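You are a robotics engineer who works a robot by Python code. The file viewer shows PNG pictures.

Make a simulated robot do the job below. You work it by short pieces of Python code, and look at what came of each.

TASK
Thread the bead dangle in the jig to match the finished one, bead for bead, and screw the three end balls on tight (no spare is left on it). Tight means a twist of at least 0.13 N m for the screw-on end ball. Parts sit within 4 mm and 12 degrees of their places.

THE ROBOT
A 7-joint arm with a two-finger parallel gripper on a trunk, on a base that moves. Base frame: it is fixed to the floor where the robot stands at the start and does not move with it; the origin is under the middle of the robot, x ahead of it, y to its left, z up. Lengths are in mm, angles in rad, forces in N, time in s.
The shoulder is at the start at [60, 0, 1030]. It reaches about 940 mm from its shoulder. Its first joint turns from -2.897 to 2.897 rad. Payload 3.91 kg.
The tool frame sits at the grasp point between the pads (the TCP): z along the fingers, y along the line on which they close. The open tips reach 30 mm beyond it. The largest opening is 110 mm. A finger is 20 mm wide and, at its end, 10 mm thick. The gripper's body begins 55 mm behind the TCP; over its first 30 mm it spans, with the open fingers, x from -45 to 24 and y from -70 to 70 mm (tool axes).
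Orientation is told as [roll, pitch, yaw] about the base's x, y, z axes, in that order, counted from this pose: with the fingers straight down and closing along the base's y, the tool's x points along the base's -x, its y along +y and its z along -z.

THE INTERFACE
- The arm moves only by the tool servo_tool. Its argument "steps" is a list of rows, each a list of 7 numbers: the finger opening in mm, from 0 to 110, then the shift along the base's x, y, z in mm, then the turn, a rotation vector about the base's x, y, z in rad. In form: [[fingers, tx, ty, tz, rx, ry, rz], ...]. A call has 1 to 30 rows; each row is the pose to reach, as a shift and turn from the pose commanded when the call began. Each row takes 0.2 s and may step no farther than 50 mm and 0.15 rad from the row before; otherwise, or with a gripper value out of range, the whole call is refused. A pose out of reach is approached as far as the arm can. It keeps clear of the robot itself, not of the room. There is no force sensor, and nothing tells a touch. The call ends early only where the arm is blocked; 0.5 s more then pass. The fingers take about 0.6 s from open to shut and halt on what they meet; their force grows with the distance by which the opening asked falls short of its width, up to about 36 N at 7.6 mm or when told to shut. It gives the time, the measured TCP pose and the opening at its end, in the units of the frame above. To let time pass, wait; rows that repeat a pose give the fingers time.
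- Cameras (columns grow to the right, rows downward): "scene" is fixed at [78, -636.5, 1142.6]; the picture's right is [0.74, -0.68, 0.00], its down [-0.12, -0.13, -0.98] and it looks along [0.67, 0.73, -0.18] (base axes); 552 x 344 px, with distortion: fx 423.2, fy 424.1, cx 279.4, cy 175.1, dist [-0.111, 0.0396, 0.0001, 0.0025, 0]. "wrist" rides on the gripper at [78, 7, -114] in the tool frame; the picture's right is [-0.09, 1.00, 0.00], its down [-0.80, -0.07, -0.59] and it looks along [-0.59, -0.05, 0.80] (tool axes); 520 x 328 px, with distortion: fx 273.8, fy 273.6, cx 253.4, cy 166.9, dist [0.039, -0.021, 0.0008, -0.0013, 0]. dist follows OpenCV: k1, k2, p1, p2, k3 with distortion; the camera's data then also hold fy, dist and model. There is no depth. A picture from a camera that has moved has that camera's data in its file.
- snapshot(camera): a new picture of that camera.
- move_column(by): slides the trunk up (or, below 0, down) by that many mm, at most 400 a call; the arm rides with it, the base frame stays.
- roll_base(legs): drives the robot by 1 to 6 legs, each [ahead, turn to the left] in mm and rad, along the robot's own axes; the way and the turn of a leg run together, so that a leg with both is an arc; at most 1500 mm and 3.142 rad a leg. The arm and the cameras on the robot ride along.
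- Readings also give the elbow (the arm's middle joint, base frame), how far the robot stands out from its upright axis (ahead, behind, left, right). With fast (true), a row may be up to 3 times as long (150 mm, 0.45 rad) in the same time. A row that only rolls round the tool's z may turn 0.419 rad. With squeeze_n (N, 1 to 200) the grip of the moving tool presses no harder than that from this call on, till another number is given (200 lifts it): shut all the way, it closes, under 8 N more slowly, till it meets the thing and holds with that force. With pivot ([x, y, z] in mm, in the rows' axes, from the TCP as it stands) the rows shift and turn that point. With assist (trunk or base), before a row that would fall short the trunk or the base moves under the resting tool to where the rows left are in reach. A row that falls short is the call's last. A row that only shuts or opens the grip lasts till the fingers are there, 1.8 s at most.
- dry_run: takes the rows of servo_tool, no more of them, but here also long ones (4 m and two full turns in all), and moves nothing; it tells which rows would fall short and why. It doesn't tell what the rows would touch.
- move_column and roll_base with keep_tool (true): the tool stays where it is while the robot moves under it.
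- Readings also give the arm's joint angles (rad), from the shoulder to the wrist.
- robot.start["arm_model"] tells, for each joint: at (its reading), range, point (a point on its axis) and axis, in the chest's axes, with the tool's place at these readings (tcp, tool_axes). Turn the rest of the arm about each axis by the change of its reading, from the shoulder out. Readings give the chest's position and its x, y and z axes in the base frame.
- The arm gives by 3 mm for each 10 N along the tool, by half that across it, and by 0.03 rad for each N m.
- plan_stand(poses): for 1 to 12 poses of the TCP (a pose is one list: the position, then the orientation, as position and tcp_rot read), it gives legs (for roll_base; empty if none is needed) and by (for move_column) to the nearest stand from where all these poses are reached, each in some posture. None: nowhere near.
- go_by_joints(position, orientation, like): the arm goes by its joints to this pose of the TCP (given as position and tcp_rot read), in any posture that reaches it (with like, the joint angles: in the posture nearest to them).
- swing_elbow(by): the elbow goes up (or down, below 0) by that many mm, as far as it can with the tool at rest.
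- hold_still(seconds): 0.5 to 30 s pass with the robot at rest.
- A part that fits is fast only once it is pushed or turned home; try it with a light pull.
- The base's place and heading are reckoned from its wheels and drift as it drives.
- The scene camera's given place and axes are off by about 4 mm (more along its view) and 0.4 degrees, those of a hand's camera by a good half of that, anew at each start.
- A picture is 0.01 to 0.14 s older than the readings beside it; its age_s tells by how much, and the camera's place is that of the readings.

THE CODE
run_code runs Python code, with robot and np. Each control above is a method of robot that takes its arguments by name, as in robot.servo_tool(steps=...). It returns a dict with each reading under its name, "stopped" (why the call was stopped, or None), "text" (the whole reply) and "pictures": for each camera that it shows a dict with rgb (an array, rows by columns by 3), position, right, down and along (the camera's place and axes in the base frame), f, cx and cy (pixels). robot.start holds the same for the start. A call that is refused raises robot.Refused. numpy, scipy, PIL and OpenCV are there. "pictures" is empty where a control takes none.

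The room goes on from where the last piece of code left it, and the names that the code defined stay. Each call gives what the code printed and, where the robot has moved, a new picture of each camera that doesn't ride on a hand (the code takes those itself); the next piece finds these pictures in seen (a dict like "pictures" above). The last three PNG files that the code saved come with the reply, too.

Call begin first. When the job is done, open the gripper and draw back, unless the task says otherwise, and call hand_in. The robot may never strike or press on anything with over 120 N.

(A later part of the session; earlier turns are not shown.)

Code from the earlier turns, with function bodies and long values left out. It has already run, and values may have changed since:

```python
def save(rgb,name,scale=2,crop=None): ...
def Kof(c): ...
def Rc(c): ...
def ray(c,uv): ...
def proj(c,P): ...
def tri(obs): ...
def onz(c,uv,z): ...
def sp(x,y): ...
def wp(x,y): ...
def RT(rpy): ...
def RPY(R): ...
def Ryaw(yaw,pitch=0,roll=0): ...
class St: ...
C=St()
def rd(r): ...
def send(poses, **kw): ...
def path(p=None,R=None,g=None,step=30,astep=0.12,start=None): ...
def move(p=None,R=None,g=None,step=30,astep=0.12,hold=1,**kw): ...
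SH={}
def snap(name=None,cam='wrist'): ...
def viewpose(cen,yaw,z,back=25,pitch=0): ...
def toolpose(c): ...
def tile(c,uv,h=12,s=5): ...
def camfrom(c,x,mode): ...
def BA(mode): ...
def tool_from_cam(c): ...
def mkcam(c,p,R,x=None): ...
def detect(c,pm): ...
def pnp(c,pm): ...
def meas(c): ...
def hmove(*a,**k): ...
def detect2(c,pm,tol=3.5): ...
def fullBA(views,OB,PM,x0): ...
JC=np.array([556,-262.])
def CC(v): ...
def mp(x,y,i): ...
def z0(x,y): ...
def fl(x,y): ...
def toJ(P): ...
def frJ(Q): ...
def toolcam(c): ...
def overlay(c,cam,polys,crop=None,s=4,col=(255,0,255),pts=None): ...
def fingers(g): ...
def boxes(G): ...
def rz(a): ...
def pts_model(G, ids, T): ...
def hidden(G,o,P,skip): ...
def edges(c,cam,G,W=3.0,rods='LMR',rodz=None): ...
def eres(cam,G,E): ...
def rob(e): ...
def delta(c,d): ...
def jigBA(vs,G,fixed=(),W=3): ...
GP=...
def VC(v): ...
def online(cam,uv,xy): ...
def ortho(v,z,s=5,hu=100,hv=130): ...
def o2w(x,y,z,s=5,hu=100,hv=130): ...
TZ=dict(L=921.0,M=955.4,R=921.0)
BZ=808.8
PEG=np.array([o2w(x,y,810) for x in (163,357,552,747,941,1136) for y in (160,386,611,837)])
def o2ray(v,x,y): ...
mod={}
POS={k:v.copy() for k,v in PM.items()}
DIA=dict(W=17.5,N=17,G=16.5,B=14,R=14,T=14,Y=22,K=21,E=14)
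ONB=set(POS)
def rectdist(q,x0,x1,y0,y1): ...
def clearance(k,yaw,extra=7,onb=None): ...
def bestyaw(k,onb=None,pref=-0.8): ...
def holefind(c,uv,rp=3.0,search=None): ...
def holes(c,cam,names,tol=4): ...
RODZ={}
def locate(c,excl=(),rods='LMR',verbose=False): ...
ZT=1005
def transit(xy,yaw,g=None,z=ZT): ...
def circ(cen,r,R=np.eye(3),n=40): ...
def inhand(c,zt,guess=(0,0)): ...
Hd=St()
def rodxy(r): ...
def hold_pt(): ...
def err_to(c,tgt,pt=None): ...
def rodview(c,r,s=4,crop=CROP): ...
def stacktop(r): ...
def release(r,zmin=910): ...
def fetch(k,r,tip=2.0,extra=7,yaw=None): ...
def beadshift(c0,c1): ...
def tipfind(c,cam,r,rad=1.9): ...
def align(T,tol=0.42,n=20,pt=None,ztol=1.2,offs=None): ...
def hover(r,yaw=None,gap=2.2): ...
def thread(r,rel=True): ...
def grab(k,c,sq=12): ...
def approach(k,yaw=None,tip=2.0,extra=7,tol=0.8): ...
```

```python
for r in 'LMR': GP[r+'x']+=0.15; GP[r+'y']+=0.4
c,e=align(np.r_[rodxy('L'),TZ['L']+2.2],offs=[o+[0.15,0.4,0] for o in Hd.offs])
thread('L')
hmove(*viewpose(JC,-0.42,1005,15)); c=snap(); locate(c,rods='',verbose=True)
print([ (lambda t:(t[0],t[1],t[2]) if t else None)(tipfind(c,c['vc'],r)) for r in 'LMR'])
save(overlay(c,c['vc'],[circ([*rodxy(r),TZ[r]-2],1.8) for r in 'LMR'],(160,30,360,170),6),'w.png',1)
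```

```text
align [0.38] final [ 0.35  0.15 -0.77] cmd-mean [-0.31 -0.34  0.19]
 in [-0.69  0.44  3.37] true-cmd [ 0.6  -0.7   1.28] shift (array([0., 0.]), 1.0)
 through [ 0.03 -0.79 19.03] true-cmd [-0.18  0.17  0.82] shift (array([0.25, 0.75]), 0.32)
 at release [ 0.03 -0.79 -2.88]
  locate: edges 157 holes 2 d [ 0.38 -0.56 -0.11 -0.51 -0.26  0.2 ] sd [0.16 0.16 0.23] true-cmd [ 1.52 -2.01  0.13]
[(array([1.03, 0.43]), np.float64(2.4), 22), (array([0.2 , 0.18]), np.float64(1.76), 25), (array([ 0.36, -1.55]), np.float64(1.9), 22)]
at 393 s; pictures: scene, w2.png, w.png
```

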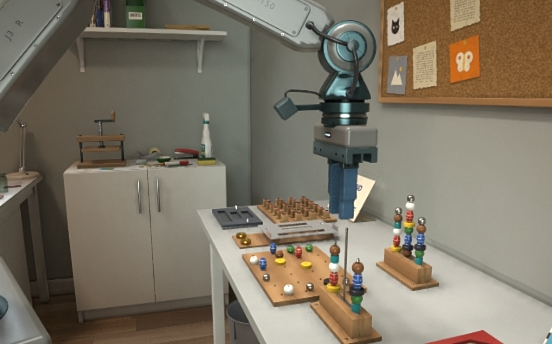

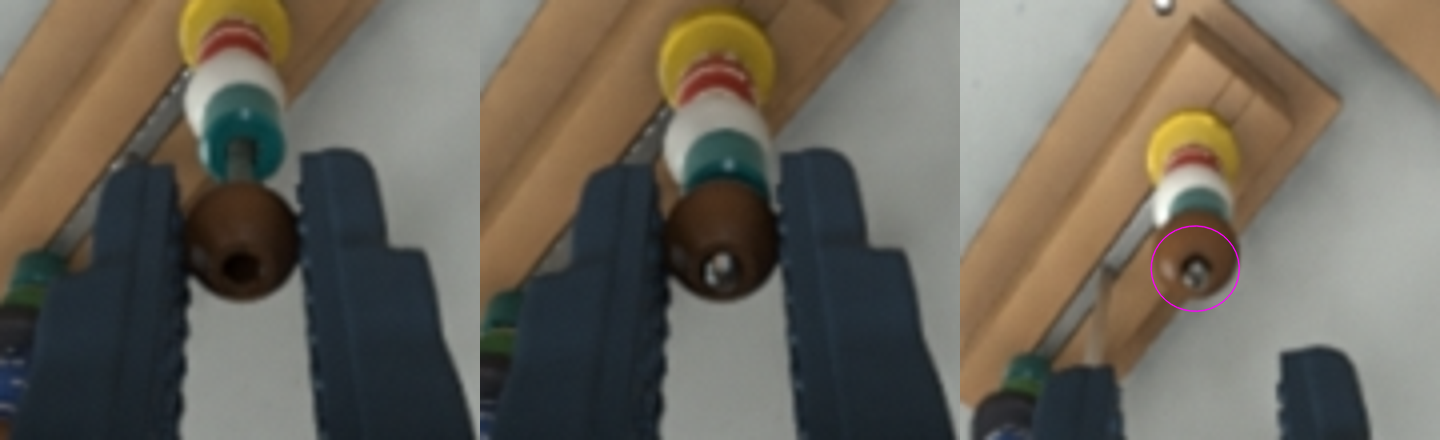

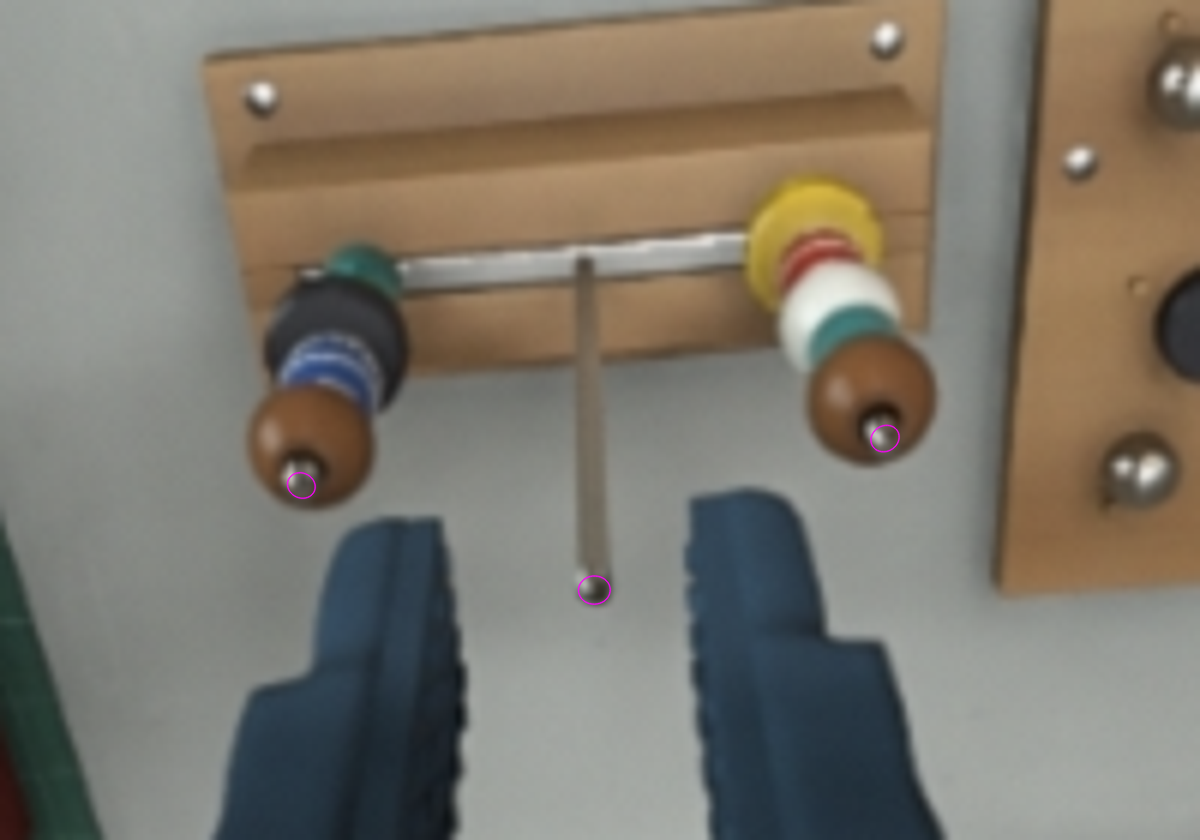

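```python
IY=-1.45
for r in 'LMR': GP[r+'x']+=0.08; GP[r+'y']+=0.08
RODZ['L']=RODZ['R']=930
_rel=release
def release(r,zmin=913): return _rel(r,zmin)
fetch('N2','M',tip=2.5)
```

```text
N2 yaw -2.2 clear [  7.02   3.57 152.24]
 approach [[-0.1, -1.0, -0.3], [-0.2, 1.4, 0.7], [-0.4, 1.0, -0.7], [0.6, 0.1, 1.0], [1.4, 0.9, 0.1], [-0.0, -0.4, 0.1]]
 top before [-0.39  0.21 17.18] closed [-0.64  0.18 17.05] lifted (array([-0.94, -0.24, 17.05]), np.float64(1.2038081676022219)) g 16.5
 hover err [ 1.11  1.05 -0.91] [0.18 0.27 0.36] 82 tip off (array([ 0.22, -0.32]), np.float64(1.53), 21)
  align [1.29, 1.32, 1.85, 1.15, 0.91, 0.78, 0.38] final [-0.3  -0.22 -0.8 ] cmd-mean [-0.03  0.26  0.25]
at 416 s; pictures: scene, w.png
```

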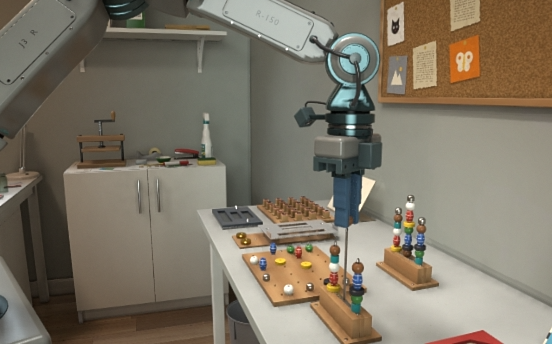

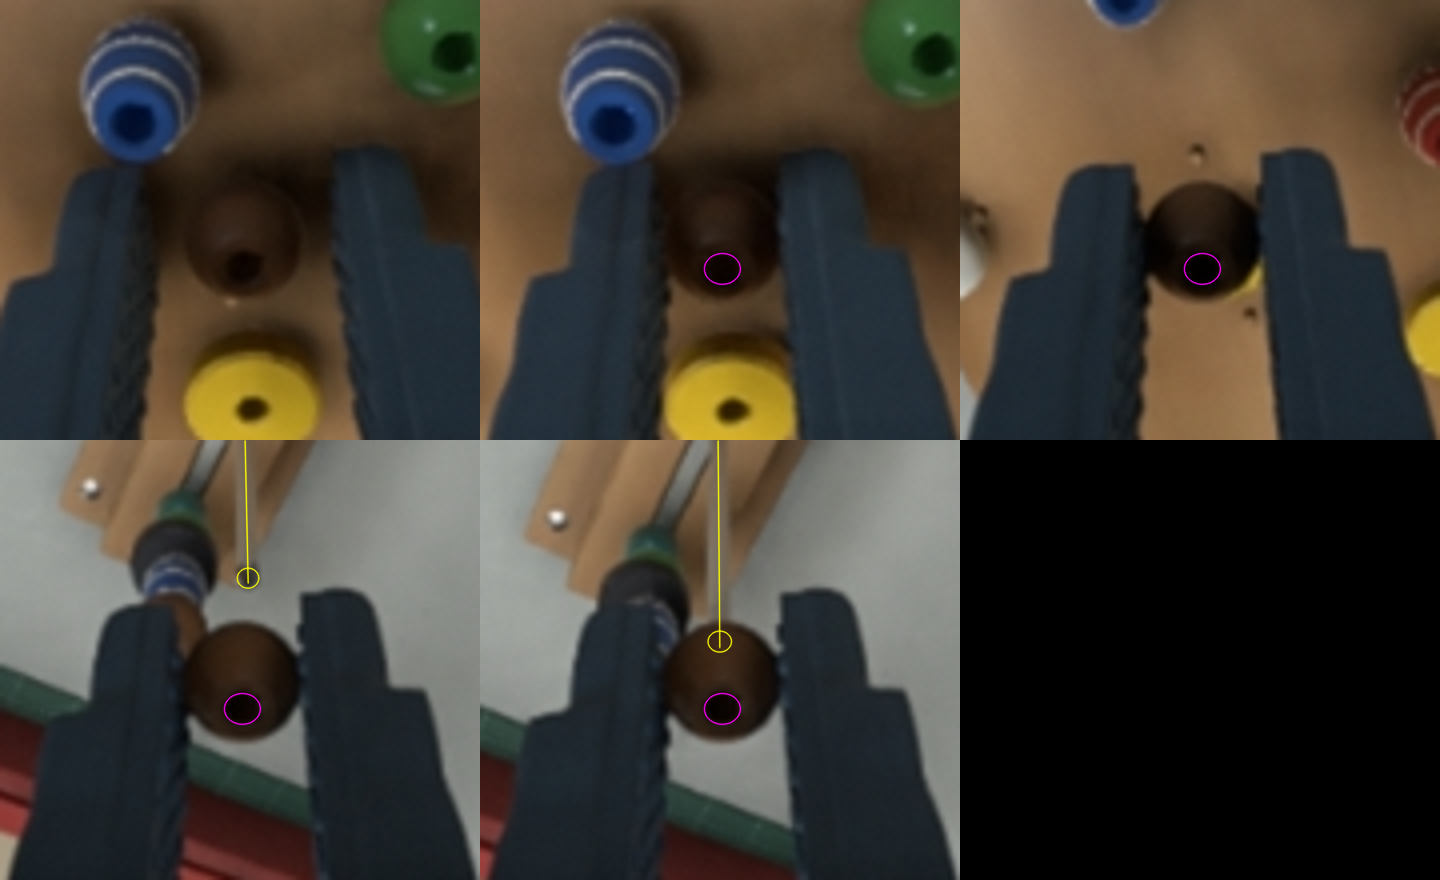

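```python
thread('M')
cam=toolcam(SH['f18'])
for u in [(163,541),(1115,477)]: print(onz(cam,wp(*u),-55))
for k in ('K1','E2','E3'):
    print(k,'peg offsets',[toJ(p)[:2]-toJ(POS[k])[:2] for p in PEG if np.linalg.norm((p-POS[k])[:2])<30])
    for yaw in np.arange(-3.0,1.6,0.2):
        q=(np.r_[rodxy('L'),0]-POS[k])@Ryaw(yaw); q2=(np.r_[rodxy('M'),0]-POS[k])@Ryaw(yaw)
        print('  ',round(yaw,2),np.array(clearance(k,yaw,extra=6)),'L in tool',q[:2],'M',q2[:2])
```

```text
in [-0.76 -0.26  5.17] true-cmd [ 1.4  -1.2   0.35] shift (array([0., 0.]), 1.0)
 through [-0.79  0.19 19.2 ] true-cmd [ 1.5  -1.38  1.52] shift (array([0.5, 0.5]), 0.73)
 at release [ -0.41  -0.36 -43.21]
[ 21.97 -55.99 -55.  ]
[ 22.52  55.36 -55.  ]
K1 peg offsets [array([-6.64, 24.67]), array([ -6.83, -14.33])]
   -3.0 [ 0.74 -1.7   1.03] L in tool [-67.03  50.92] M [-87.33  83.07]
   -2.8 [-3.56  0.17  9.81] L in tool [-75.81  36.59] M [-102.09   64.07]
   -2.6 [-2.71  4.39 15.57] L in tool [-81.57  20.8 ] M [-112.78   42.51]
   -2.4 [-1.86  7.96 18.08] L in tool [-84.08   4.17] M [-118.98   19.25]
   -2.2 [-2.22  6.07 17.23] L in tool [-83.23 -12.61] M [-120.43   -4.77]
   -2.0 [-3.75  3.29 13.06] L in tool [-79.06 -28.9 ] M [-117.09  -28.6 ]
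   -1.8 [-1.28  0.8   5.75] L in tool [-71.75 -44.03] M [-109.07  -51.29]
   -1.6 [ 3.46 -1.33 -4.43] L in tool [-61.57 -57.4 ] M [-96.71 -71.94]
   -1.4 [  7.39  -1.7  -11.  ] L in tool [-48.94 -68.49] M [-80.49 -89.72]
   -1.2 [10.34 -1.7  -6.15] L in tool [-34.36 -76.85] M [ -61.06 -103.92]
   -1.0 [12.19 -1.7  -0.86] L in tool [-18.4  -82.14] M [ -39.2  -113.98]
   -0.8 [12.86 -1.7   1.16] L in tool [ -1.72 -84.16] M [ -15.77 -119.49]
   -0.6 [12.33 -1.7  -0.17] L in tool [ 15.04 -82.83] M [   8.28 -120.24]
   -0.4 [10.62 -1.7  -4.81] L in tool [ 31.19 -78.19] M [  32.01 -116.2 ]
   -0.2 [  7.79  -1.7  -11.  ] L in tool [ 46.1  -70.43] M [  54.45 -107.53]
   0.0 [ 3.97 -0.96 -1.82] L in tool [ 59.18 -59.87] M [ 74.73 -94.56]
   0.2 [-0.7  -1.7   8.89] L in tool [ 69.89 -46.92] M [ 92.03 -77.83]
   0.4 [-3.87  1.46 -3.9 ] L in tool [ 77.82 -32.1 ] M [105.66 -58.  ]
   0.6 [ -2.34   5.51 -11.  ] L in tool [ 82.65 -16.  ] M [115.07 -35.85]
   0.8 [ -1.84   8.05 -11.  ] L in tool [84.18  0.74] M [119.9  -12.28]
   1.0 [ -2.55   5.26 -11.  ] L in tool [82.35 17.45] M [119.95  11.79]
   1.2 [ -3.78   2.5  -11.  ] L in tool [77.24 33.46] M [115.22  35.39]
   1.4 [ 0.16  0.22 -2.86] L in tool [69.06 48.14] M [105.89  57.57]
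E2 peg offsets [array([-9.07, -3.17])]
   -3.0 [ 16.31   2.17 -11.  ] L in tool [-24.98  64.34] M [-45.28  96.49]
   -2.8 [ 12.29   0.36 -11.  ] L in tool [-37.27  58.09] M [-63.55  85.57]
   -2.6 [  9.37  -1.31 -11.  ] L in tool [-48.07  49.53] M [-79.28  71.24]
   -2.4 [ 8.29 -1.7  -9.05] L in tool [-56.95  38.99] M [-91.85  54.07]
   -2.2 [ 9.41 -1.7  -2.44] L in tool [-63.56  26.9 ] M [-100.76   34.75]
   -2.0 [10.59 -1.7   1.64] L in tool [-67.64  13.74] M [-105.66   14.03]
   -1.8 [10.14 -1.7   3.02] L in tool [-69.02   0.03] M [-106.34   -7.24]
   -1.6 [ 8.53 -1.7   1.65] L in tool [-67.65 -13.68] M [-102.78  -28.22]
   -1.4 [ 8.62 -1.7  -2.42] L in tool [-63.58 -26.85] M [-95.13 -48.08]
   -1.2 [10.01 -1.7  -9.02] L in tool [-56.98 -38.95] M [-83.68 -66.02]
   -1.0 [ 11.88  -1.7  -11.  ] L in tool [-48.11 -49.49] M [-68.9  -81.33]
   -0.8 [ 15.21  -1.7  -11.  ] L in tool [-37.31 -58.06] M [-51.37 -93.39]
   -0.6 [ 19.27  -0.46 -11.  ] L in tool [-25.04 -64.32] M [ -31.79 -101.74]
   -0.4 [ 21.82   1.29 -11.  ] L in tool [-11.76 -68.01] M [ -10.94 -106.02]
   -0.2 [ 21.14   3.16 -11.  ] L in tool [  1.99 -68.99] M [  10.34 -106.08]
   0.0 [ 18.85   3.52 -11.  ] L in tool [ 15.65 -67.22] M [  31.21 -101.92]
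   0.2 [ 15.07   1.63 -11.  ] L in tool [ 28.7  -62.77] M [ 50.83 -93.68]
   0.4 [ 11.3   -0.15 -11.  ] L in tool [ 40.59 -55.82] M [ 68.43 -81.72]
   0.6 [  8.84  -1.7  -10.12] L in tool [ 50.88 -46.64] M [ 83.3  -66.49]
   0.8 [ 8.39 -1.7  -1.87] L in tool [ 59.13 -35.6 ] M [ 94.85 -48.62]
   1.0 [  9.85  -1.7  -11.  ] L in tool [ 65.02 -23.15] M [102.62 -28.8 ]
   1.2 [ 10.62  -1.7  -11.  ] L in tool [68.32 -9.77] M [106.3   -7.84]
   1.4 [  9.7  -1.7 -11. ] L in tool [68.9  4. ] M [105.74  13.43]
E3 peg offsets [array([10.25, -3.63])]
   -3.0 [-2.31 -1.7  16.98] L in tool [-85.07  26.74] M [-105.37   58.9 ]
   -2.8 [-4.18 -1.7  22.69] L in tool [-88.69   9.31] M [-114.97   36.79]
   -2.6 [-2.71 -1.7  22.77] L in tool [-88.77  -8.5 ] M [-119.98   13.22]
   -2.4 [-1.86 -1.7  19.31] L in tool [-85.31 -25.96] M [-120.22  -10.88]
   -2.2 [-2.22 -1.7  12.45] L in tool [-78.45 -42.39] M [-115.66  -34.55]
   -2.0 [-3.75 -1.7   2.47] L in tool [-68.47 -57.14] M [-106.49  -56.84]
   -1.8 [ -3.5   -1.7  -10.25] L in tool [-55.75 -69.6 ] M [-93.07 -76.86]
   -1.6 [-0.04 -1.7  -3.71] L in tool [-40.81 -79.29] M [-75.95 -93.82]
   -1.4 [ 3.89 -1.7   2.82] L in tool [-24.25 -85.82] M [ -55.8  -107.04]
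   -1.2 [ 6.84 -0.35  5.92] L in tool [ -6.72 -88.92] M [ -33.42 -115.99]
   -1.0 [8.69 1.71 5.48] L in tool [ 11.08 -88.48] M [  -9.71 -120.32]
   -0.8 [9.36 3.87 1.52] L in tool [ 28.44 -84.52] M [  14.39 -119.85]
   -0.6 [ 8.83  2.61 -5.82] L in tool [ 44.67 -77.18] M [  37.91 -114.6 ]
   -0.4 [ 7.12  0.49 -1.89] L in tool [ 59.11 -66.77] M [  59.93 -104.78]
   -0.2 [ 4.29 -1.46 10.2 ] L in tool [ 71.2 -53.7] M [ 79.55 -90.79]
   0.0 [ 0.47 -1.7   2.48] L in tool [ 80.45 -38.48] M [ 96.   -73.18]
   0.2 [ -3.2  -1.7 -11. ] L in tool [ 86.49 -21.73] M [108.62 -52.65]
   0.4 [ -3.95  -1.7  -11.  ] L in tool [89.08 -4.12] M [116.92 -30.02]
   0.6 [ -2.34  -1.7  -11.  ] L in tool [88.12 13.66] M [120.55  -6.19]
   0.8 [ -1.84  -1.7  -11.  ] L in tool [83.65 30.9 ] M [119.38  17.88]
   1.0 [-2.55 -1.7  -7.34] L in tool [75.85 46.9 ] M [113.44  41.24]
   1.2 [-4.13 -1.7   4.02] L in tool [65.02 61.03] M [102.99  62.96]
   1.4 [-2.7  -1.7  -9.24] L in tool [51.59 72.73] M [88.43 82.17]
at 424 s; pictures: scene, w2.png
```

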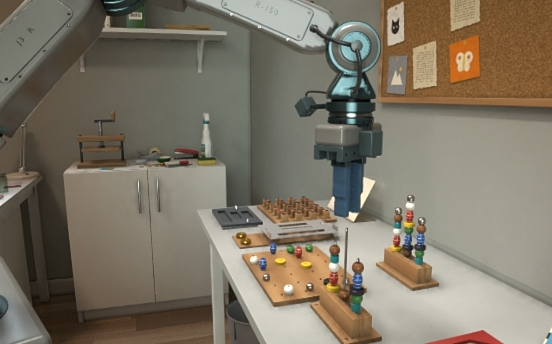

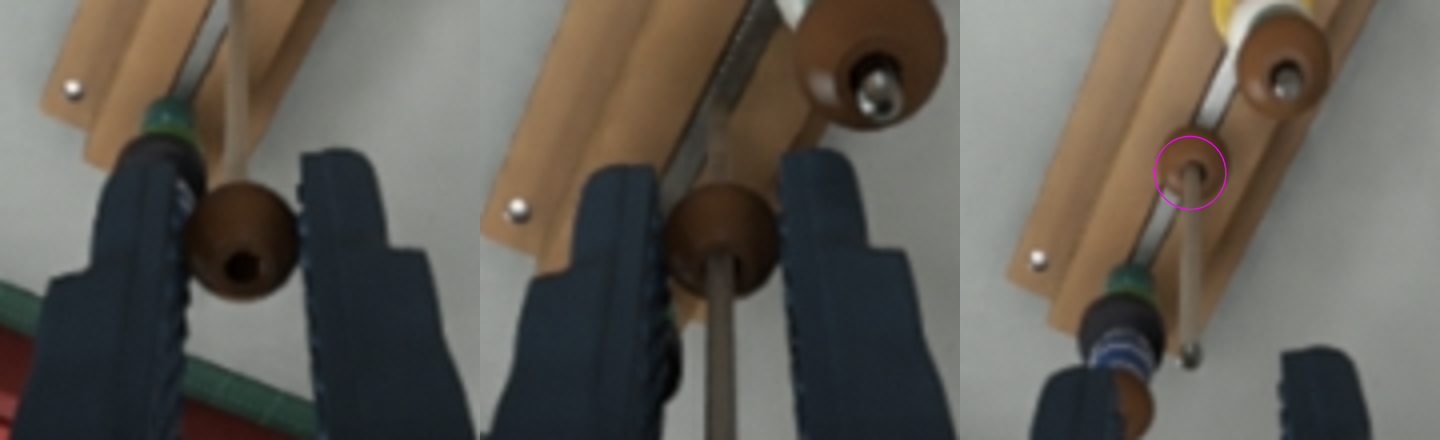

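```python
def clear2(k,yaw,dx,extra=6,onb=None):
    onb=ONB if onb is None else onb
    g=DIA[k[0]]+extra; R=Ryaw(yaw); oth=[j for j in onb if j!=k]; o=POS[k]-R@[dx,0,0]
    q=(np.array([POS[j] for j in oth])-o)@R; q[:,1]=abs(q[:,1])
    d1=(rectdist(q,-10.3,10.3,0,g/2+np.array([15 if j[0] in 'BR' else 11.5 for j in oth]))-[DIA[j[0]]/2 for j in oth]).min()
    q=(PEG-o)@R; q[:,1]=abs(q[:,1]); d2=(rectdist(q,-10.3,10.3,DIA[k[0]]/2-1,g/2+11)-1.7).min()
    q=(np.array([[*rodxy('L'),0]])-o)@R; dL=rectdist(q,-45,24,-60,60).min()-9
    q=(np.array([[*rodxy('M'),0]]+[mod[r][0] for r in 'LMR'])-o)@R; dM=min(rectdist(q,-55,50,-72,72).min(),rectdist(q,0,110,-25,40).min())-11
    return np.array([d1,d2,dL,dM])
def search(k,dxs,onb=None,extra=6):
    res=[]
    for yaw in np.arange(-3.3,1.6,0.05):
        for dx in dxs:
            d=clear2(k,yaw,dx,extra,onb); res.append((min(d[0]/1.5,d[1]*1.3,d[2]/2.5,d[3]/4,3.5)-0.15*abs(dx),round(yaw,2),dx,d))
    res.sort(key=lambda t:-t[0])
    for t in res[:6]: print(k,round(t[0],2),t[1],t[2],t[3])
search('K1',[-5,-4,-3,-2,-1,0,1,2,3,4,5])
search('E3',[-3,-2,-1,0,1,2,3],ONB-{'K1'})
search('E2',[-3,-2,-1,0,1,2,3],ONB-{'K1'})
c=SH['j6']; save(c['rgb'][::-1,::-1],'w.png',9,(30,265,180,328))
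for u in [(375,790),(257,803),(112,733)]:
    o,d=ray(VC('j6'),fl(*u)); P=onz(VC('j6'),fl(*u),810); pg=PEG[np.linalg.norm(PEG-P,axis=1).argmin()]; print(pg,online(VC('j6'),fl(*u),pg[:2]))
```

```text
K1 2.9 -1.65 -4 [ 6.34  3.25 14.36 38.18]
K1 2.9 1.5 4 [ 6.53  3.15 34.9  16.85]
K1 2.88 -1.6 -4 [ 7.46  2.67 11.57 34.71]
K1 2.85 -1.7 -4 [ 5.17  3.79 16.99 41.4 ]
K1 2.75 -1.7 -5 [ 6.17  4.79 17.99 42.4 ]
K1 2.75 -1.65 -5 [ 7.34  4.25 15.36 39.18]
E3 3.5 -0.9 0 [46.71  2.79 17.94 37.69]
E3 3.5 -0.85 0 [47.67  3.33 16.83 37.42]
E3 3.5 -0.8 0 [48.68  3.87 15.92 36.85]
E3 3.5 -0.75 0 [49.72  4.24 15.56 35.98]
E3 3.5 -0.7 0 [50.77  3.7  15.78 34.81]
E3 3.5 -0.65 0 [51.67  3.15 16.57 33.35]
E2 1.13 0.3 3 [16.01  1.21  4.82  9.68]
E2 0.79 0.3 1 [14.05  0.72  2.82  8.49]
E2 0.74 0.3 2 [15.03  0.8   3.82  9.07]
E2 0.73 0.3 0 [13.06  0.72  1.82  7.95]
E2 0.51 0.35 3 [15.04  0.74  7.75 10.63]
E2 0.37 0.35 0 [12.14  0.28  4.75  8.32]
[ 617.15 -176.46  810.  ] [ 617.15 -176.64  811.05]
[ 633.15 -140.89  810.  ] [ 633.15 -140.93  810.83]
[706.28 -88.48 810.  ] [706.17 -88.1  811.02]
at 424 s; pictures: w.png
```

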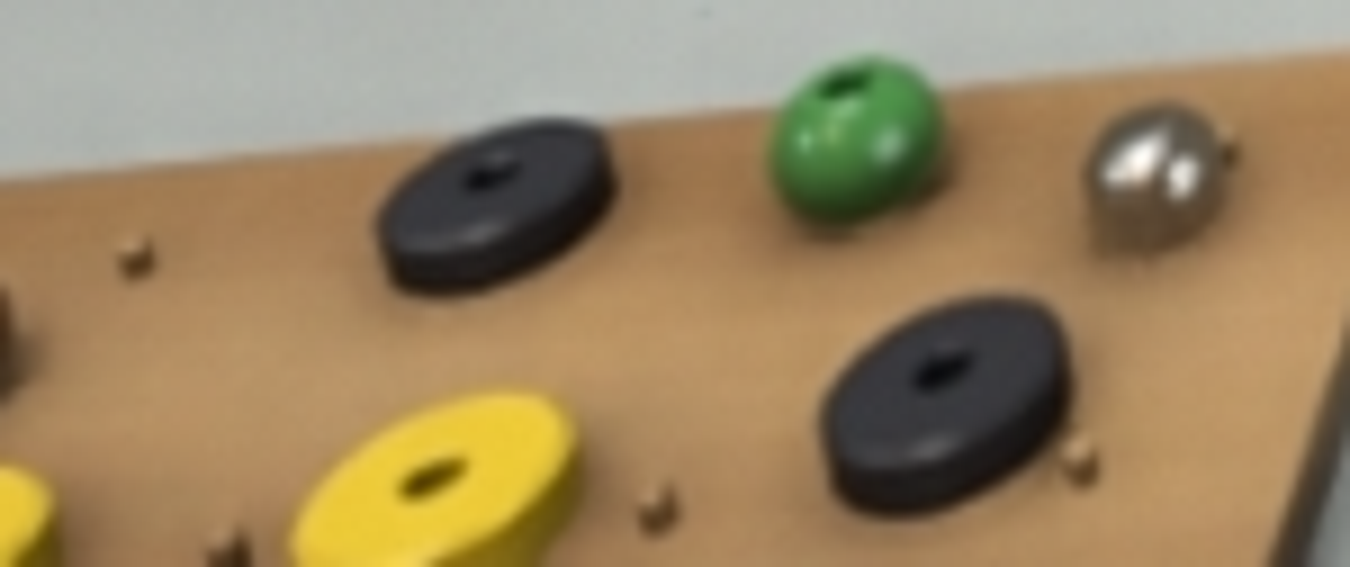

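```python
def approach(k,yaw=None,tip=2.0,extra=7,tol=0.8,dx=0):
    if yaw is None: yaw,cl=bestyaw(k)
    cl=clear2(k,yaw,dx,extra); print(k,'yaw',round(yaw,2),'clear',cl)
    if cl[0]>6.5 and cl[1]>3: extra+=2
    T=np.r_[POS[k][:2],BZ+tip+30]-Ryaw(yaw)@[dx,0,0]; g=DIA[k[0]]+extra
    offs=[np.array([-0.6,0.3,-0.8])]*2; log=[]
    transit(T[:2]+offs[0][:2],yaw,g)
    def look(dz):
        c=snap(); p,R=locate(c); e=T+[0,0,dz]-(p+R@[0,0,25]+[0,0,25]); offs.append(C.p+e-T-[0,0,dz]); log.append(e.round(1).tolist()); return c,e
    move(T+offs[0]+[0,0,50],step=30,hold=0); hmove(T+offs[0]+[0,0,33],step=9); look(33)
    hmove(T+np.mean(offs,0)+[0,0,4],step=8); look(4)
    hmove(T+np.mean(offs,0),step=2)
    for it in range(8):
        c,e=look(0)
        if np.hypot(*e[:2])<tol+0.05*it and abs(e[2])<0.9 or it==7: break
        P=T+np.mean(offs[2:],0)
        if np.linalg.norm(P-C.p)<0.5: P=P+0.4*e
        hmove(P)
    print(' approach',log)
    return c
def fetch(k,r,tip=2.0,extra=7,yaw=None,dx=0):
    c=approach(k,yaw,tip,extra,dx=dx); grab(k,c); a=np.hstack(Hd.ims)
    save(a,'w.png',1)
    assert abs(Hd.g-DIA[k[0]])<3.5, 'width'
    c=hover(r); Hd.ims.append(np.zeros_like(Hd.ims[0]))
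    save(np.vstack([a,np.hstack(Hd.ims)]),'w.png',1)
fetch('K1','M',tip=2.0,extra=6,yaw=-1.65,dx=-4)
```

```text
K1 yaw -1.65 clear [ 6.34  3.25 14.36 38.18]
 approach [[-0.3, -0.8, -0.4], [0.6, 0.5, 0.8], [-0.1, 1.2, 0.2], [-0.2, -0.4, 0.2]]
 top before [-4.42 -0.16 23.57] closed [-3.91 -0.02 23.4 ] lifted (array([-4.05, -0.68, 23.4 ]), np.float64(0.8331788182638086)) g 20.0
 hover err [-1.06  2.83 -1.33] [0.19 0.28 0.36] 83 tip off (array([ 0.47, -0.64]), np.float64(1.54), 16)
  align [2.15, 2.17, 0.79, 0.74, 1.25, 0.38] final [ 0.22  0.31 -0.8 ] cmd-mean [-0.41 -0.2   0.71]
at 442 s; pictures: scene, w.png
```

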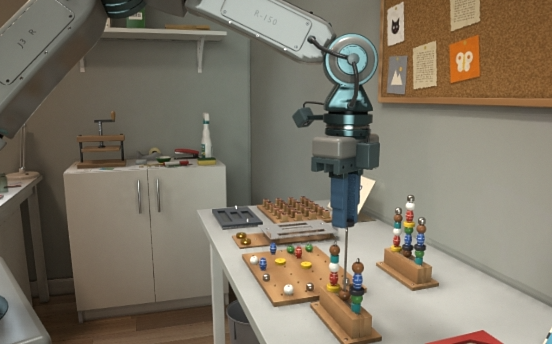

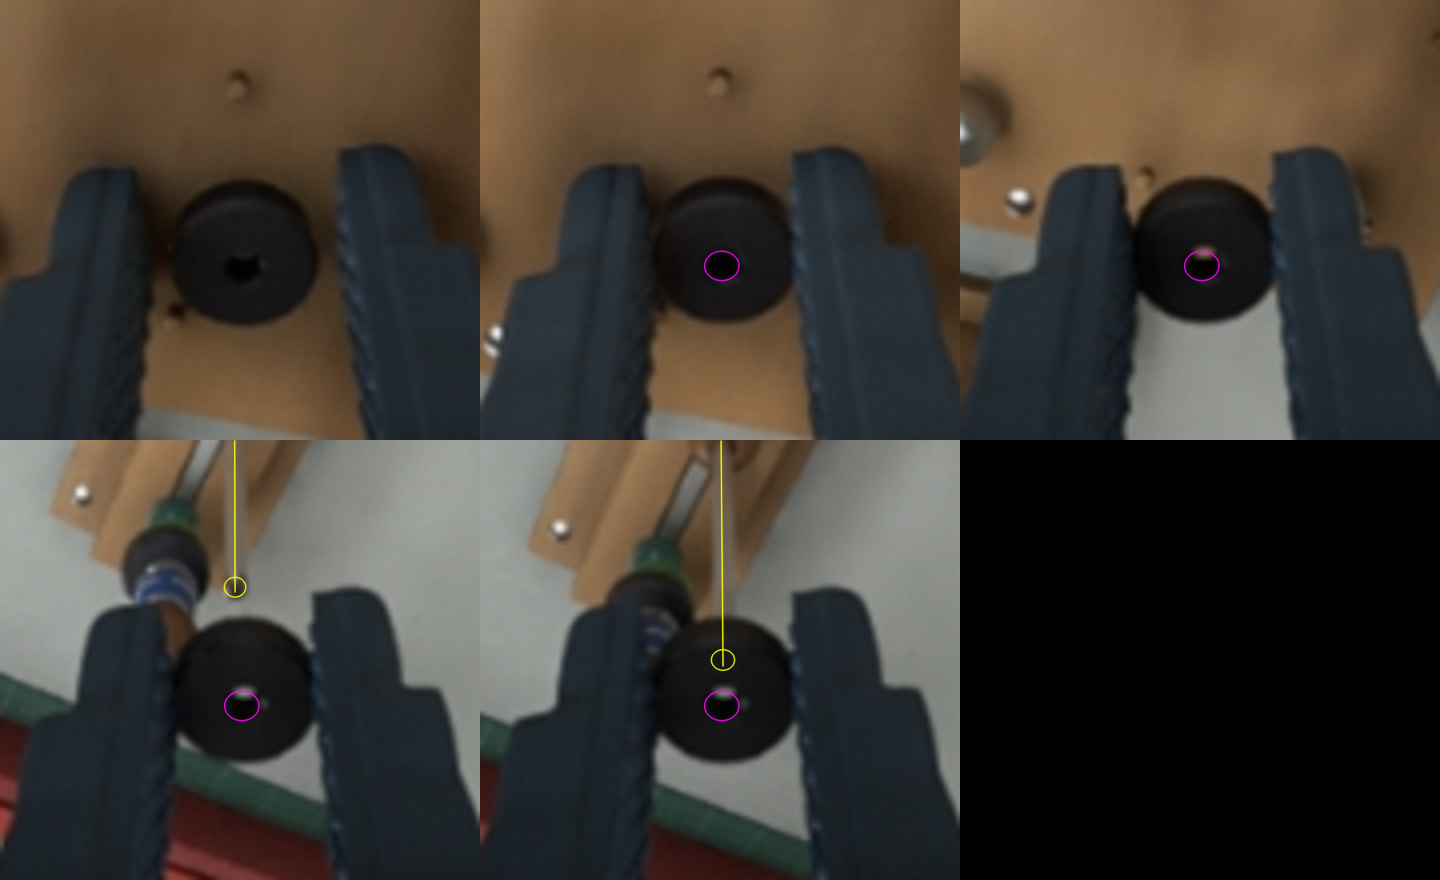

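```python
thread('M')
_grab=grab
def grab(k,c,sq=12):
    c2=_grab(k,c,sq); Hd.top[1]=0; return c2
fetch('B1','M',tip=5.0)
```

```text
in [ 0.6  -0.31  5.04] true-cmd [ 1.67 -0.13  0.65] shift (array([-0.25, -0.25]), 0.82)
 through [-0.03 -0.1  14.16] true-cmd [ 1.94 -0.53 -0.26] shift (array([-0.25,  1.5 ]), 0.51)
 at release [  0.77  -1.   -30.03]
B1 yaw -1.0 clear [  7.72   4.09 114.57 131.63]
 approach [[0.3, 2.4, 0.3], [-0.3, -0.5, -1.8], [-0.5, -0.6, 0.3]]
 top before [-0.26 -0.8  10.41] closed [ 0.14 -0.62 10.32] lifted (array([ 0.82, -0.34, 10.32]), np.float64(0.6373242101514875)) g 13.2
 hover err [-0.48  0.06  0.14] [0.2  0.31 0.36] 83 tip off (array([ 0.09, -0.18]), np.float64(1.88), 20)
  align [0.36] final [ 0.18 -0.32 -0.62] cmd-mean [-0.02  0.15  0.27]
at 466 s; pictures: scene, w2.png, w.png
```

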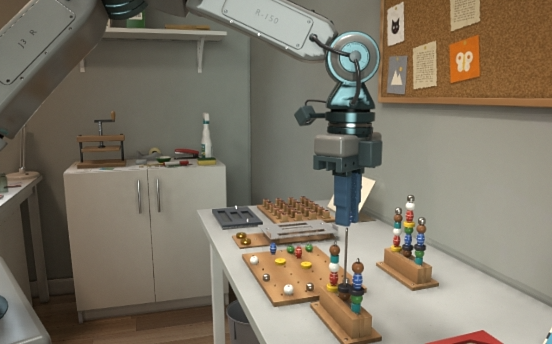

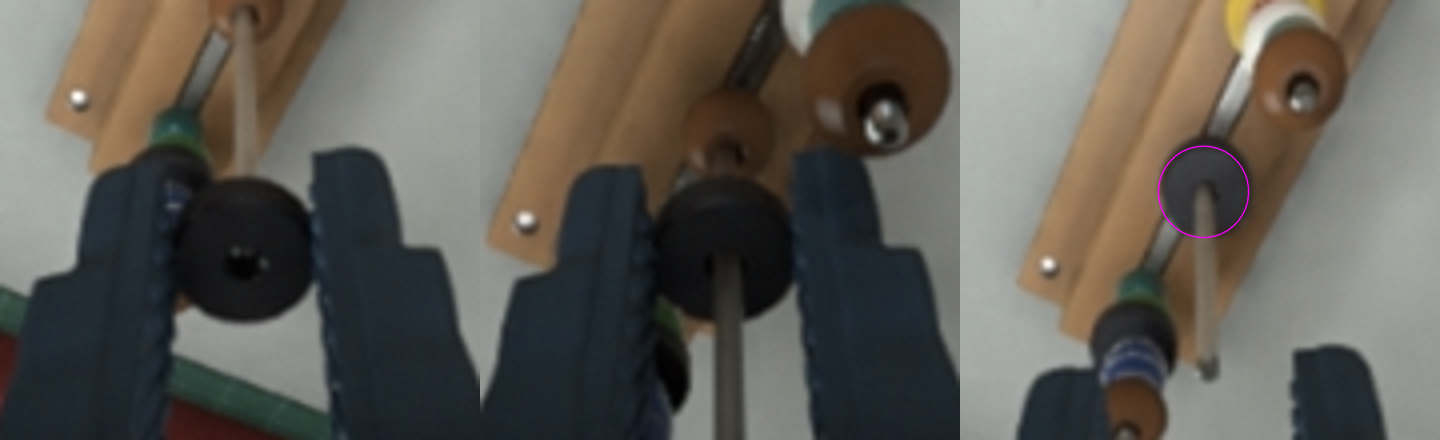

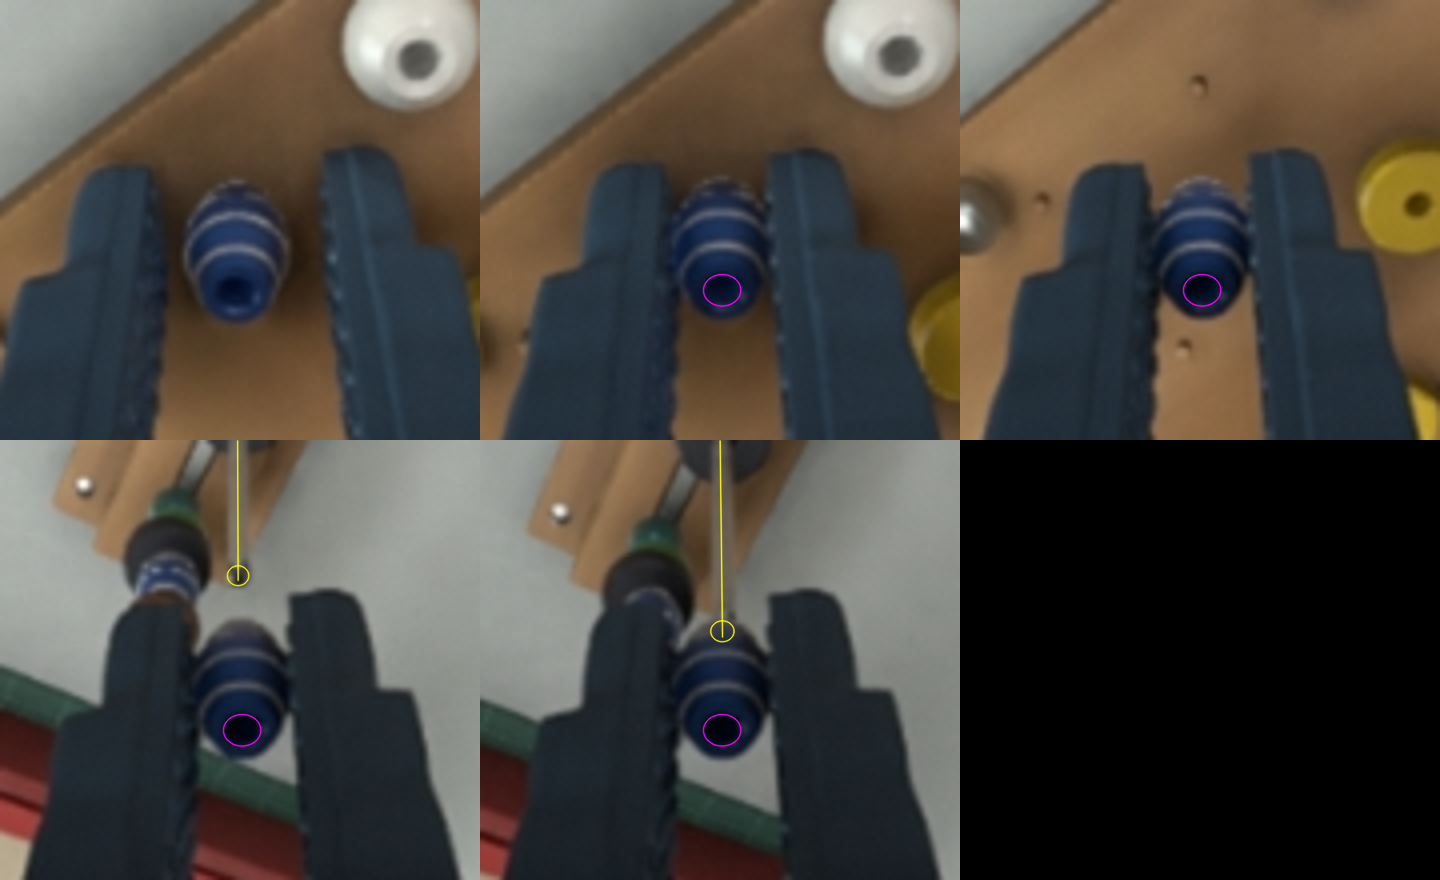

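```python
thread('M')
fetch('G2','M',tip=2.5)
```

```text
in [-1.28  0.3   4.54] true-cmd [ 1.62 -0.31  0.71] shift (array([0., 0.]), 1.0)
 through [-0.48  0.38 29.17] true-cmd [ 1.19 -0.38  0.28] shift (array([0.25, 0.  ]), 0.65)
 at release [ -0.75   1.43 -17.25]
G2 yaw 0.05 clear [ 17.73   2.88 187.42  95.15]
 approach [[-2.3, -1.5, -0.1], [-0.2, -0.2, -0.1], [0.5, 0.4, -0.1]]
 top before [-0.49  0.35 17.45] closed [-0.12  0.06 16.87] lifted (array([-0.54,  0.04, 16.87]), np.float64(0.9443042861570353)) g 16.3
 hover err [-1.82 -0.56 -1.44] [0.2  0.32 0.36] 80 tip off (array([-0.26, -1.08]), np.float64(1.75), 19)
  align [1.8, 1.52, 0.77, 0.38] final [ 0.29  0.25 -0.03] cmd-mean [-0.24 -0.15 -0.08]
at 494 s; pictures: scene, w2.png, w.png
```

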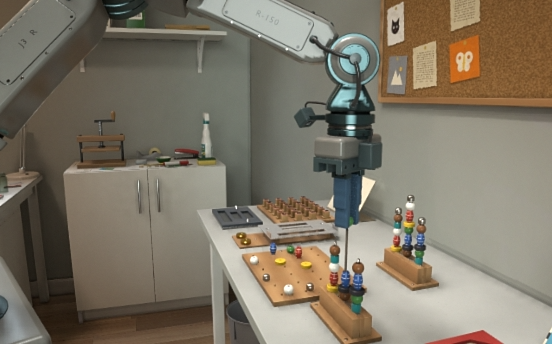

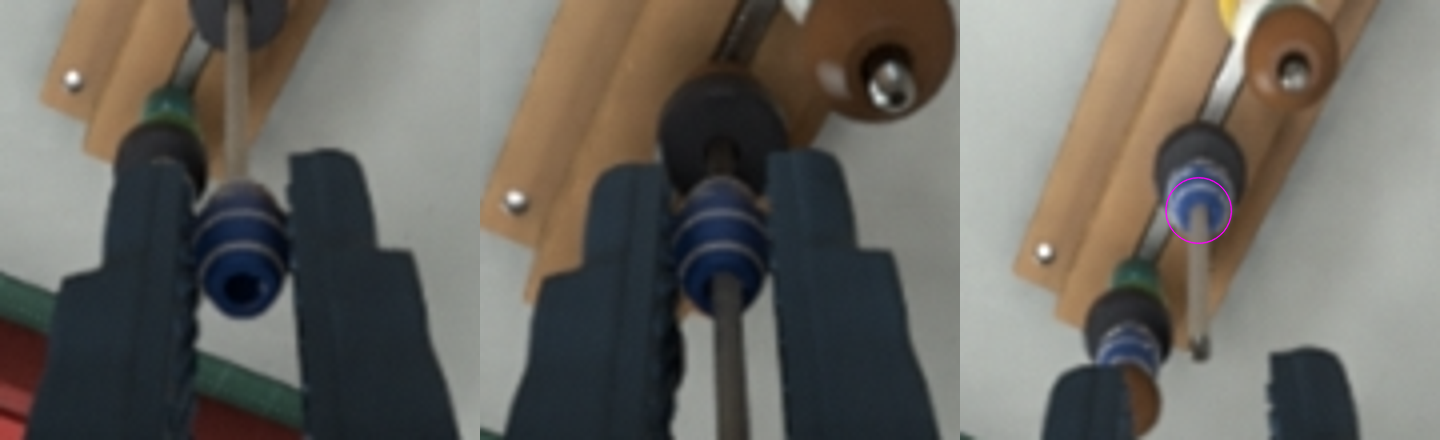

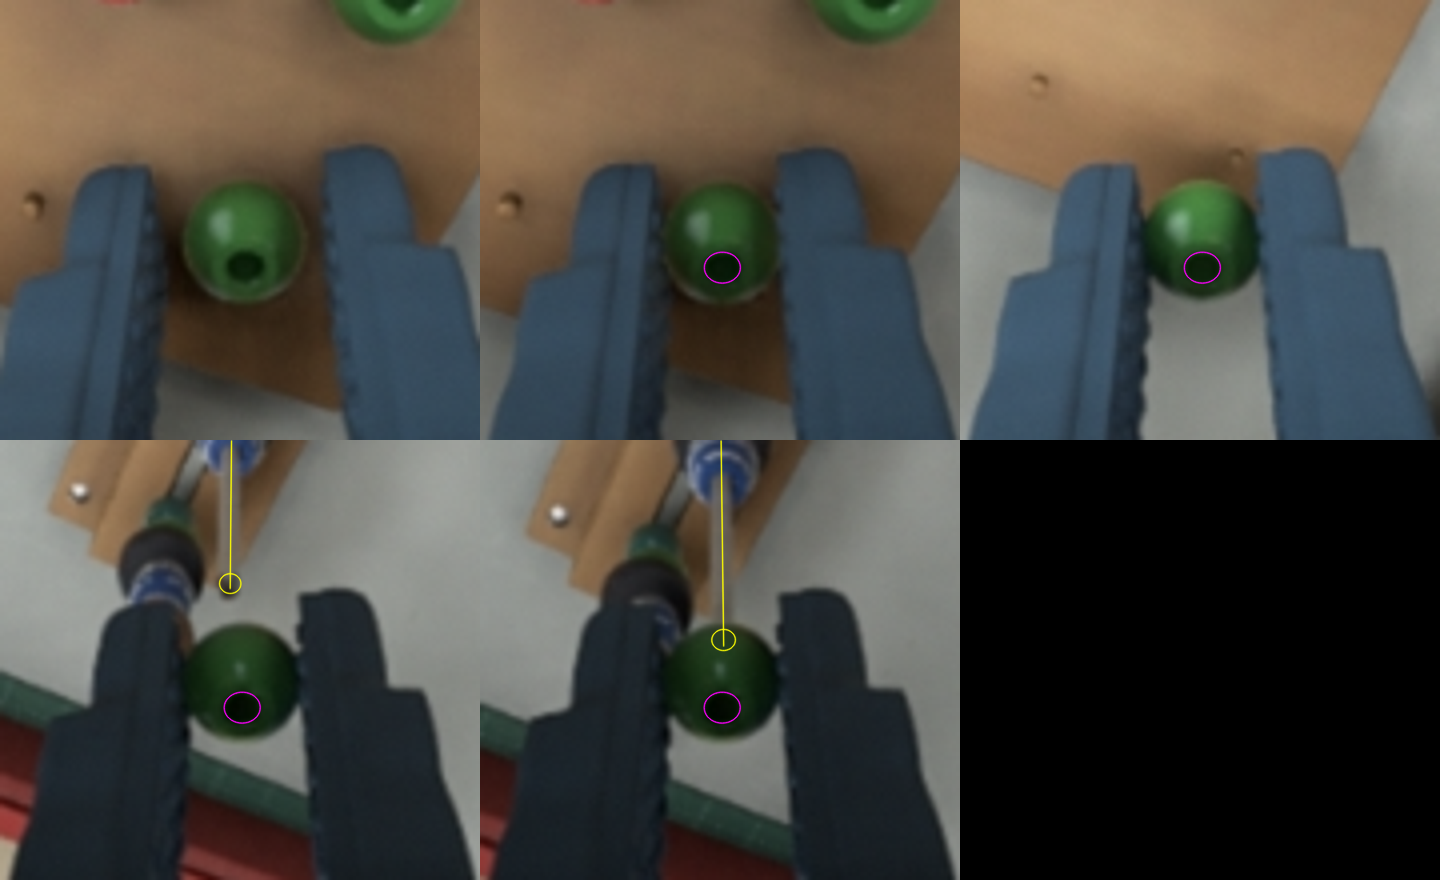

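```python
def shiftrods(d):
    for r in 'LMR': GP[r+'x']+=d[0]; GP[r+'y']+=d[1]
shiftrods([-0.25,-0.75])
def hover(r,yaw=None,gap=2.2):
    yaw=IY if yaw is None else yaw
    R=Ryaw(yaw); T=np.r_[rodxy(r),TZ[r]+gap]; cmd=T-R@hold_pt()
    transit(cmd[:2],yaw,z=max(ZT,cmd[2]+22))
    hmove(cmd+[0,0,20],step=20); c=snap(); locate(c,rods=''); tf=tipfind(c,c['vc'],r)
    if tf and np.linalg.norm(tf[0])<1.6 and abs(tf[1]-1.85)<0.35: shiftrods(0.65*tf[0])
    T=np.r_[rodxy(r),TZ[r]+gap]
    e=err_to(c,T+[0,0,20]); print(' hover err',e,'tip off',tf[:3] if tf else None,'rod',rodxy(r)); Hd.ims=[rodview(c,r)]; Hd.ch=c
    P=C.p+e+[0,0,-20]
    hmove(C.p+e*[0.7,0.7,0.4]+[0,0,-20],step=7)
    c,e=align(T,offs=[P])
    Hd.ims.append(rodview(c,r)); Hd.e=e
    return c
c,e=align(np.r_[rodxy('M'),TZ['M']+2.2],offs=[o+[-0.25,-0.75,0] for o in Hd.offs])
thread('M')
fetch('Y3','M',tip=1.8)
```

```text
align [0.51, 0.89, 0.89, 1.35, 1.26, 0.79, 0.79, 0.19, 0.98, 0.88, 0.71, 1.24, 0.79, 0.35] final [-0.34 -0.08 -0.71] cmd-mean [ 0.33 -0.28  0.68]
 in [-0.24  0.82  4.7 ] true-cmd [ 1.53 -1.    0.86] shift (array([0., 0.]), 0.99)
 through [-0.48  0.46 19.92] true-cmd [ 2.06 -0.93  0.84] shift (array([0.25, 0.75]), 0.69)
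 at release [ 0.72 -0.69 -4.61]
Y3 yaw -1.85 clear [ 20.39   3.13 110.37  91.35]
 approach [[-0.4, 0.9, -0.3], [0.3, 0.1, 0.2], [0.1, -0.2, -0.0]]
 top before [-0.19  0.18 23.65] closed [-0.14  0.14 23.41] lifted (array([-0.66, -0.36, 23.41]), np.float64(0.8711455019167411)) g 19.9
 hover err [ 0.11  0.15 -2.4 ] tip off (array([ 0.4 , -1.95]), np.float64(1.39), 22) rod [ 554.22 -261.45]
  align [1.54, 0.4] final [-0.39 -0.07  0.23] cmd-mean [ 0.13  0.02 -0.08]
at 527 s; pictures: scene, w2.png, w.png
```

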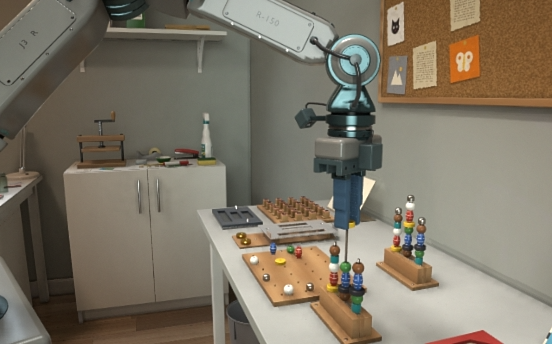

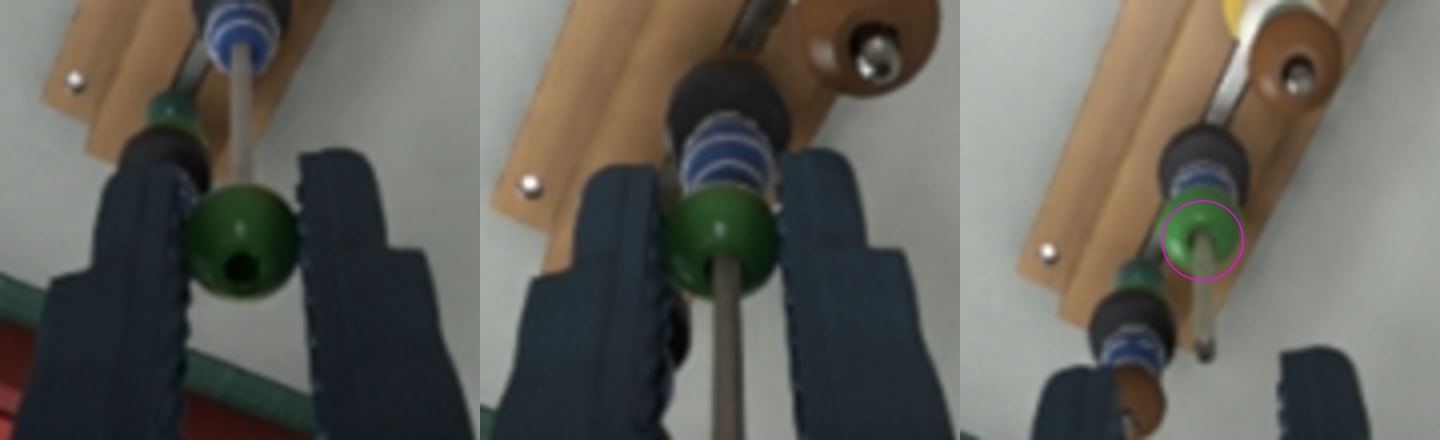

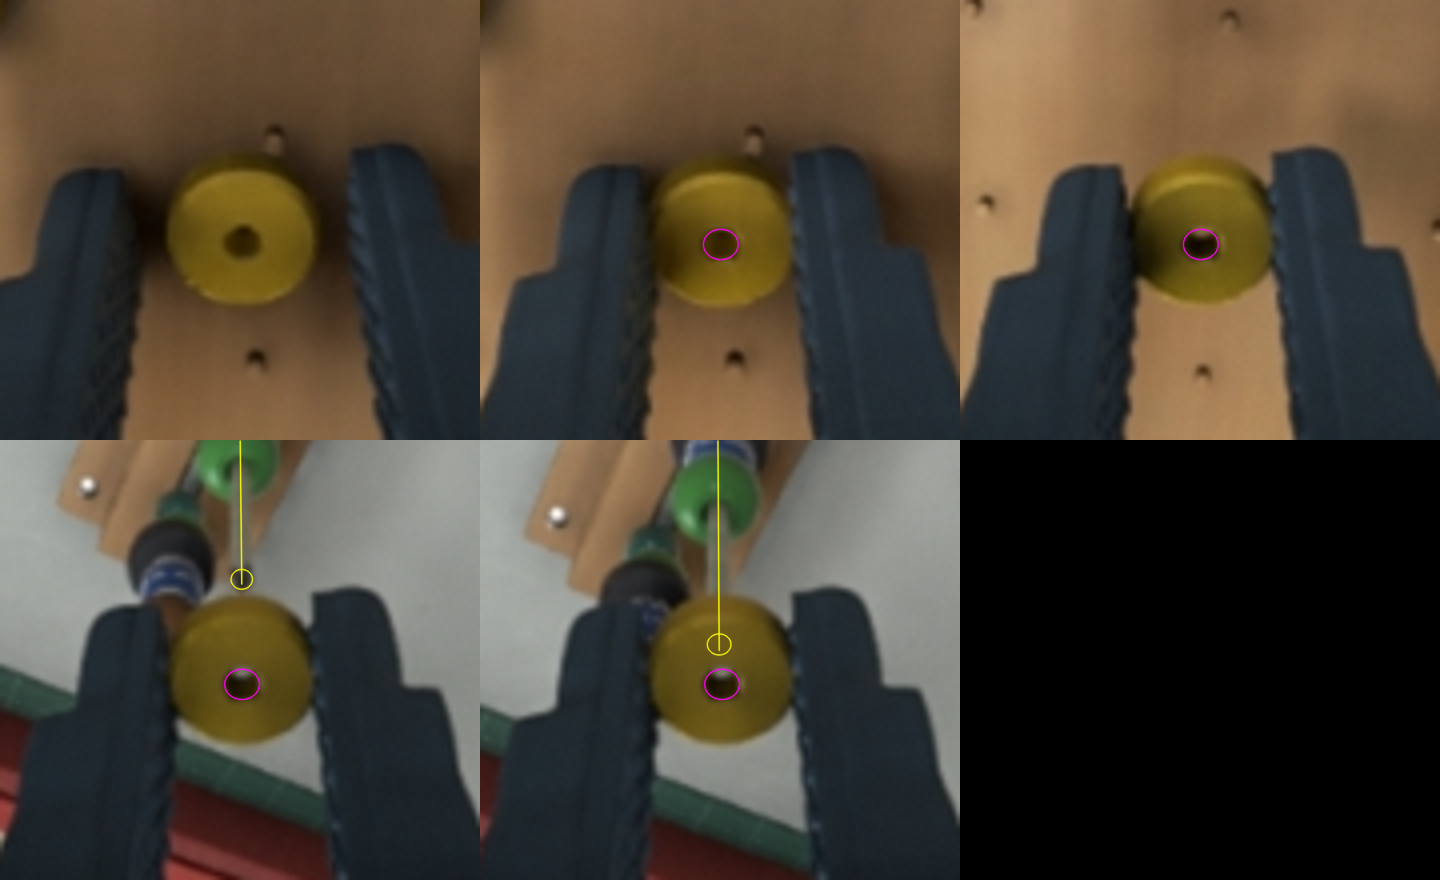

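```python
thread('M')
fetch('R2','M',tip=5.0)
```

```text
in [-0.76 -0.43  6.41] true-cmd [1.25 0.86 0.85] shift (array([0.25, 0.  ]), 0.86)
 through [-0.    1.63 14.47] true-cmd [ 0.74 -1.08  0.98] shift (array([0.25, 0.5 ]), 0.7)
 at release [ 0.11  0.25 -4.15]
R2 yaw -1.15 clear [  8.     3.86 138.12 131.15]
 approach [[0.2, 0.8, -0.7], [0.0, 0.2, -0.3], [-0.2, -0.1, -0.7]]
 top before [-0.02 -0.28 11.52] closed [ 0.25  0.48 11.06] lifted None g 13.4
 hover err [ 0.39  0.78 -0.03] tip off (array([-0.26,  0.15]), np.float64(1.93), 19) rod [ 554.06 -261.35]
  align [0.49, 1.31, 1.32, 0.42] final [ 0.02 -0.42 -0.23] cmd-mean [-0.31  0.11 -0.09]
at 552 s; pictures: scene, w2.png, w.png
```

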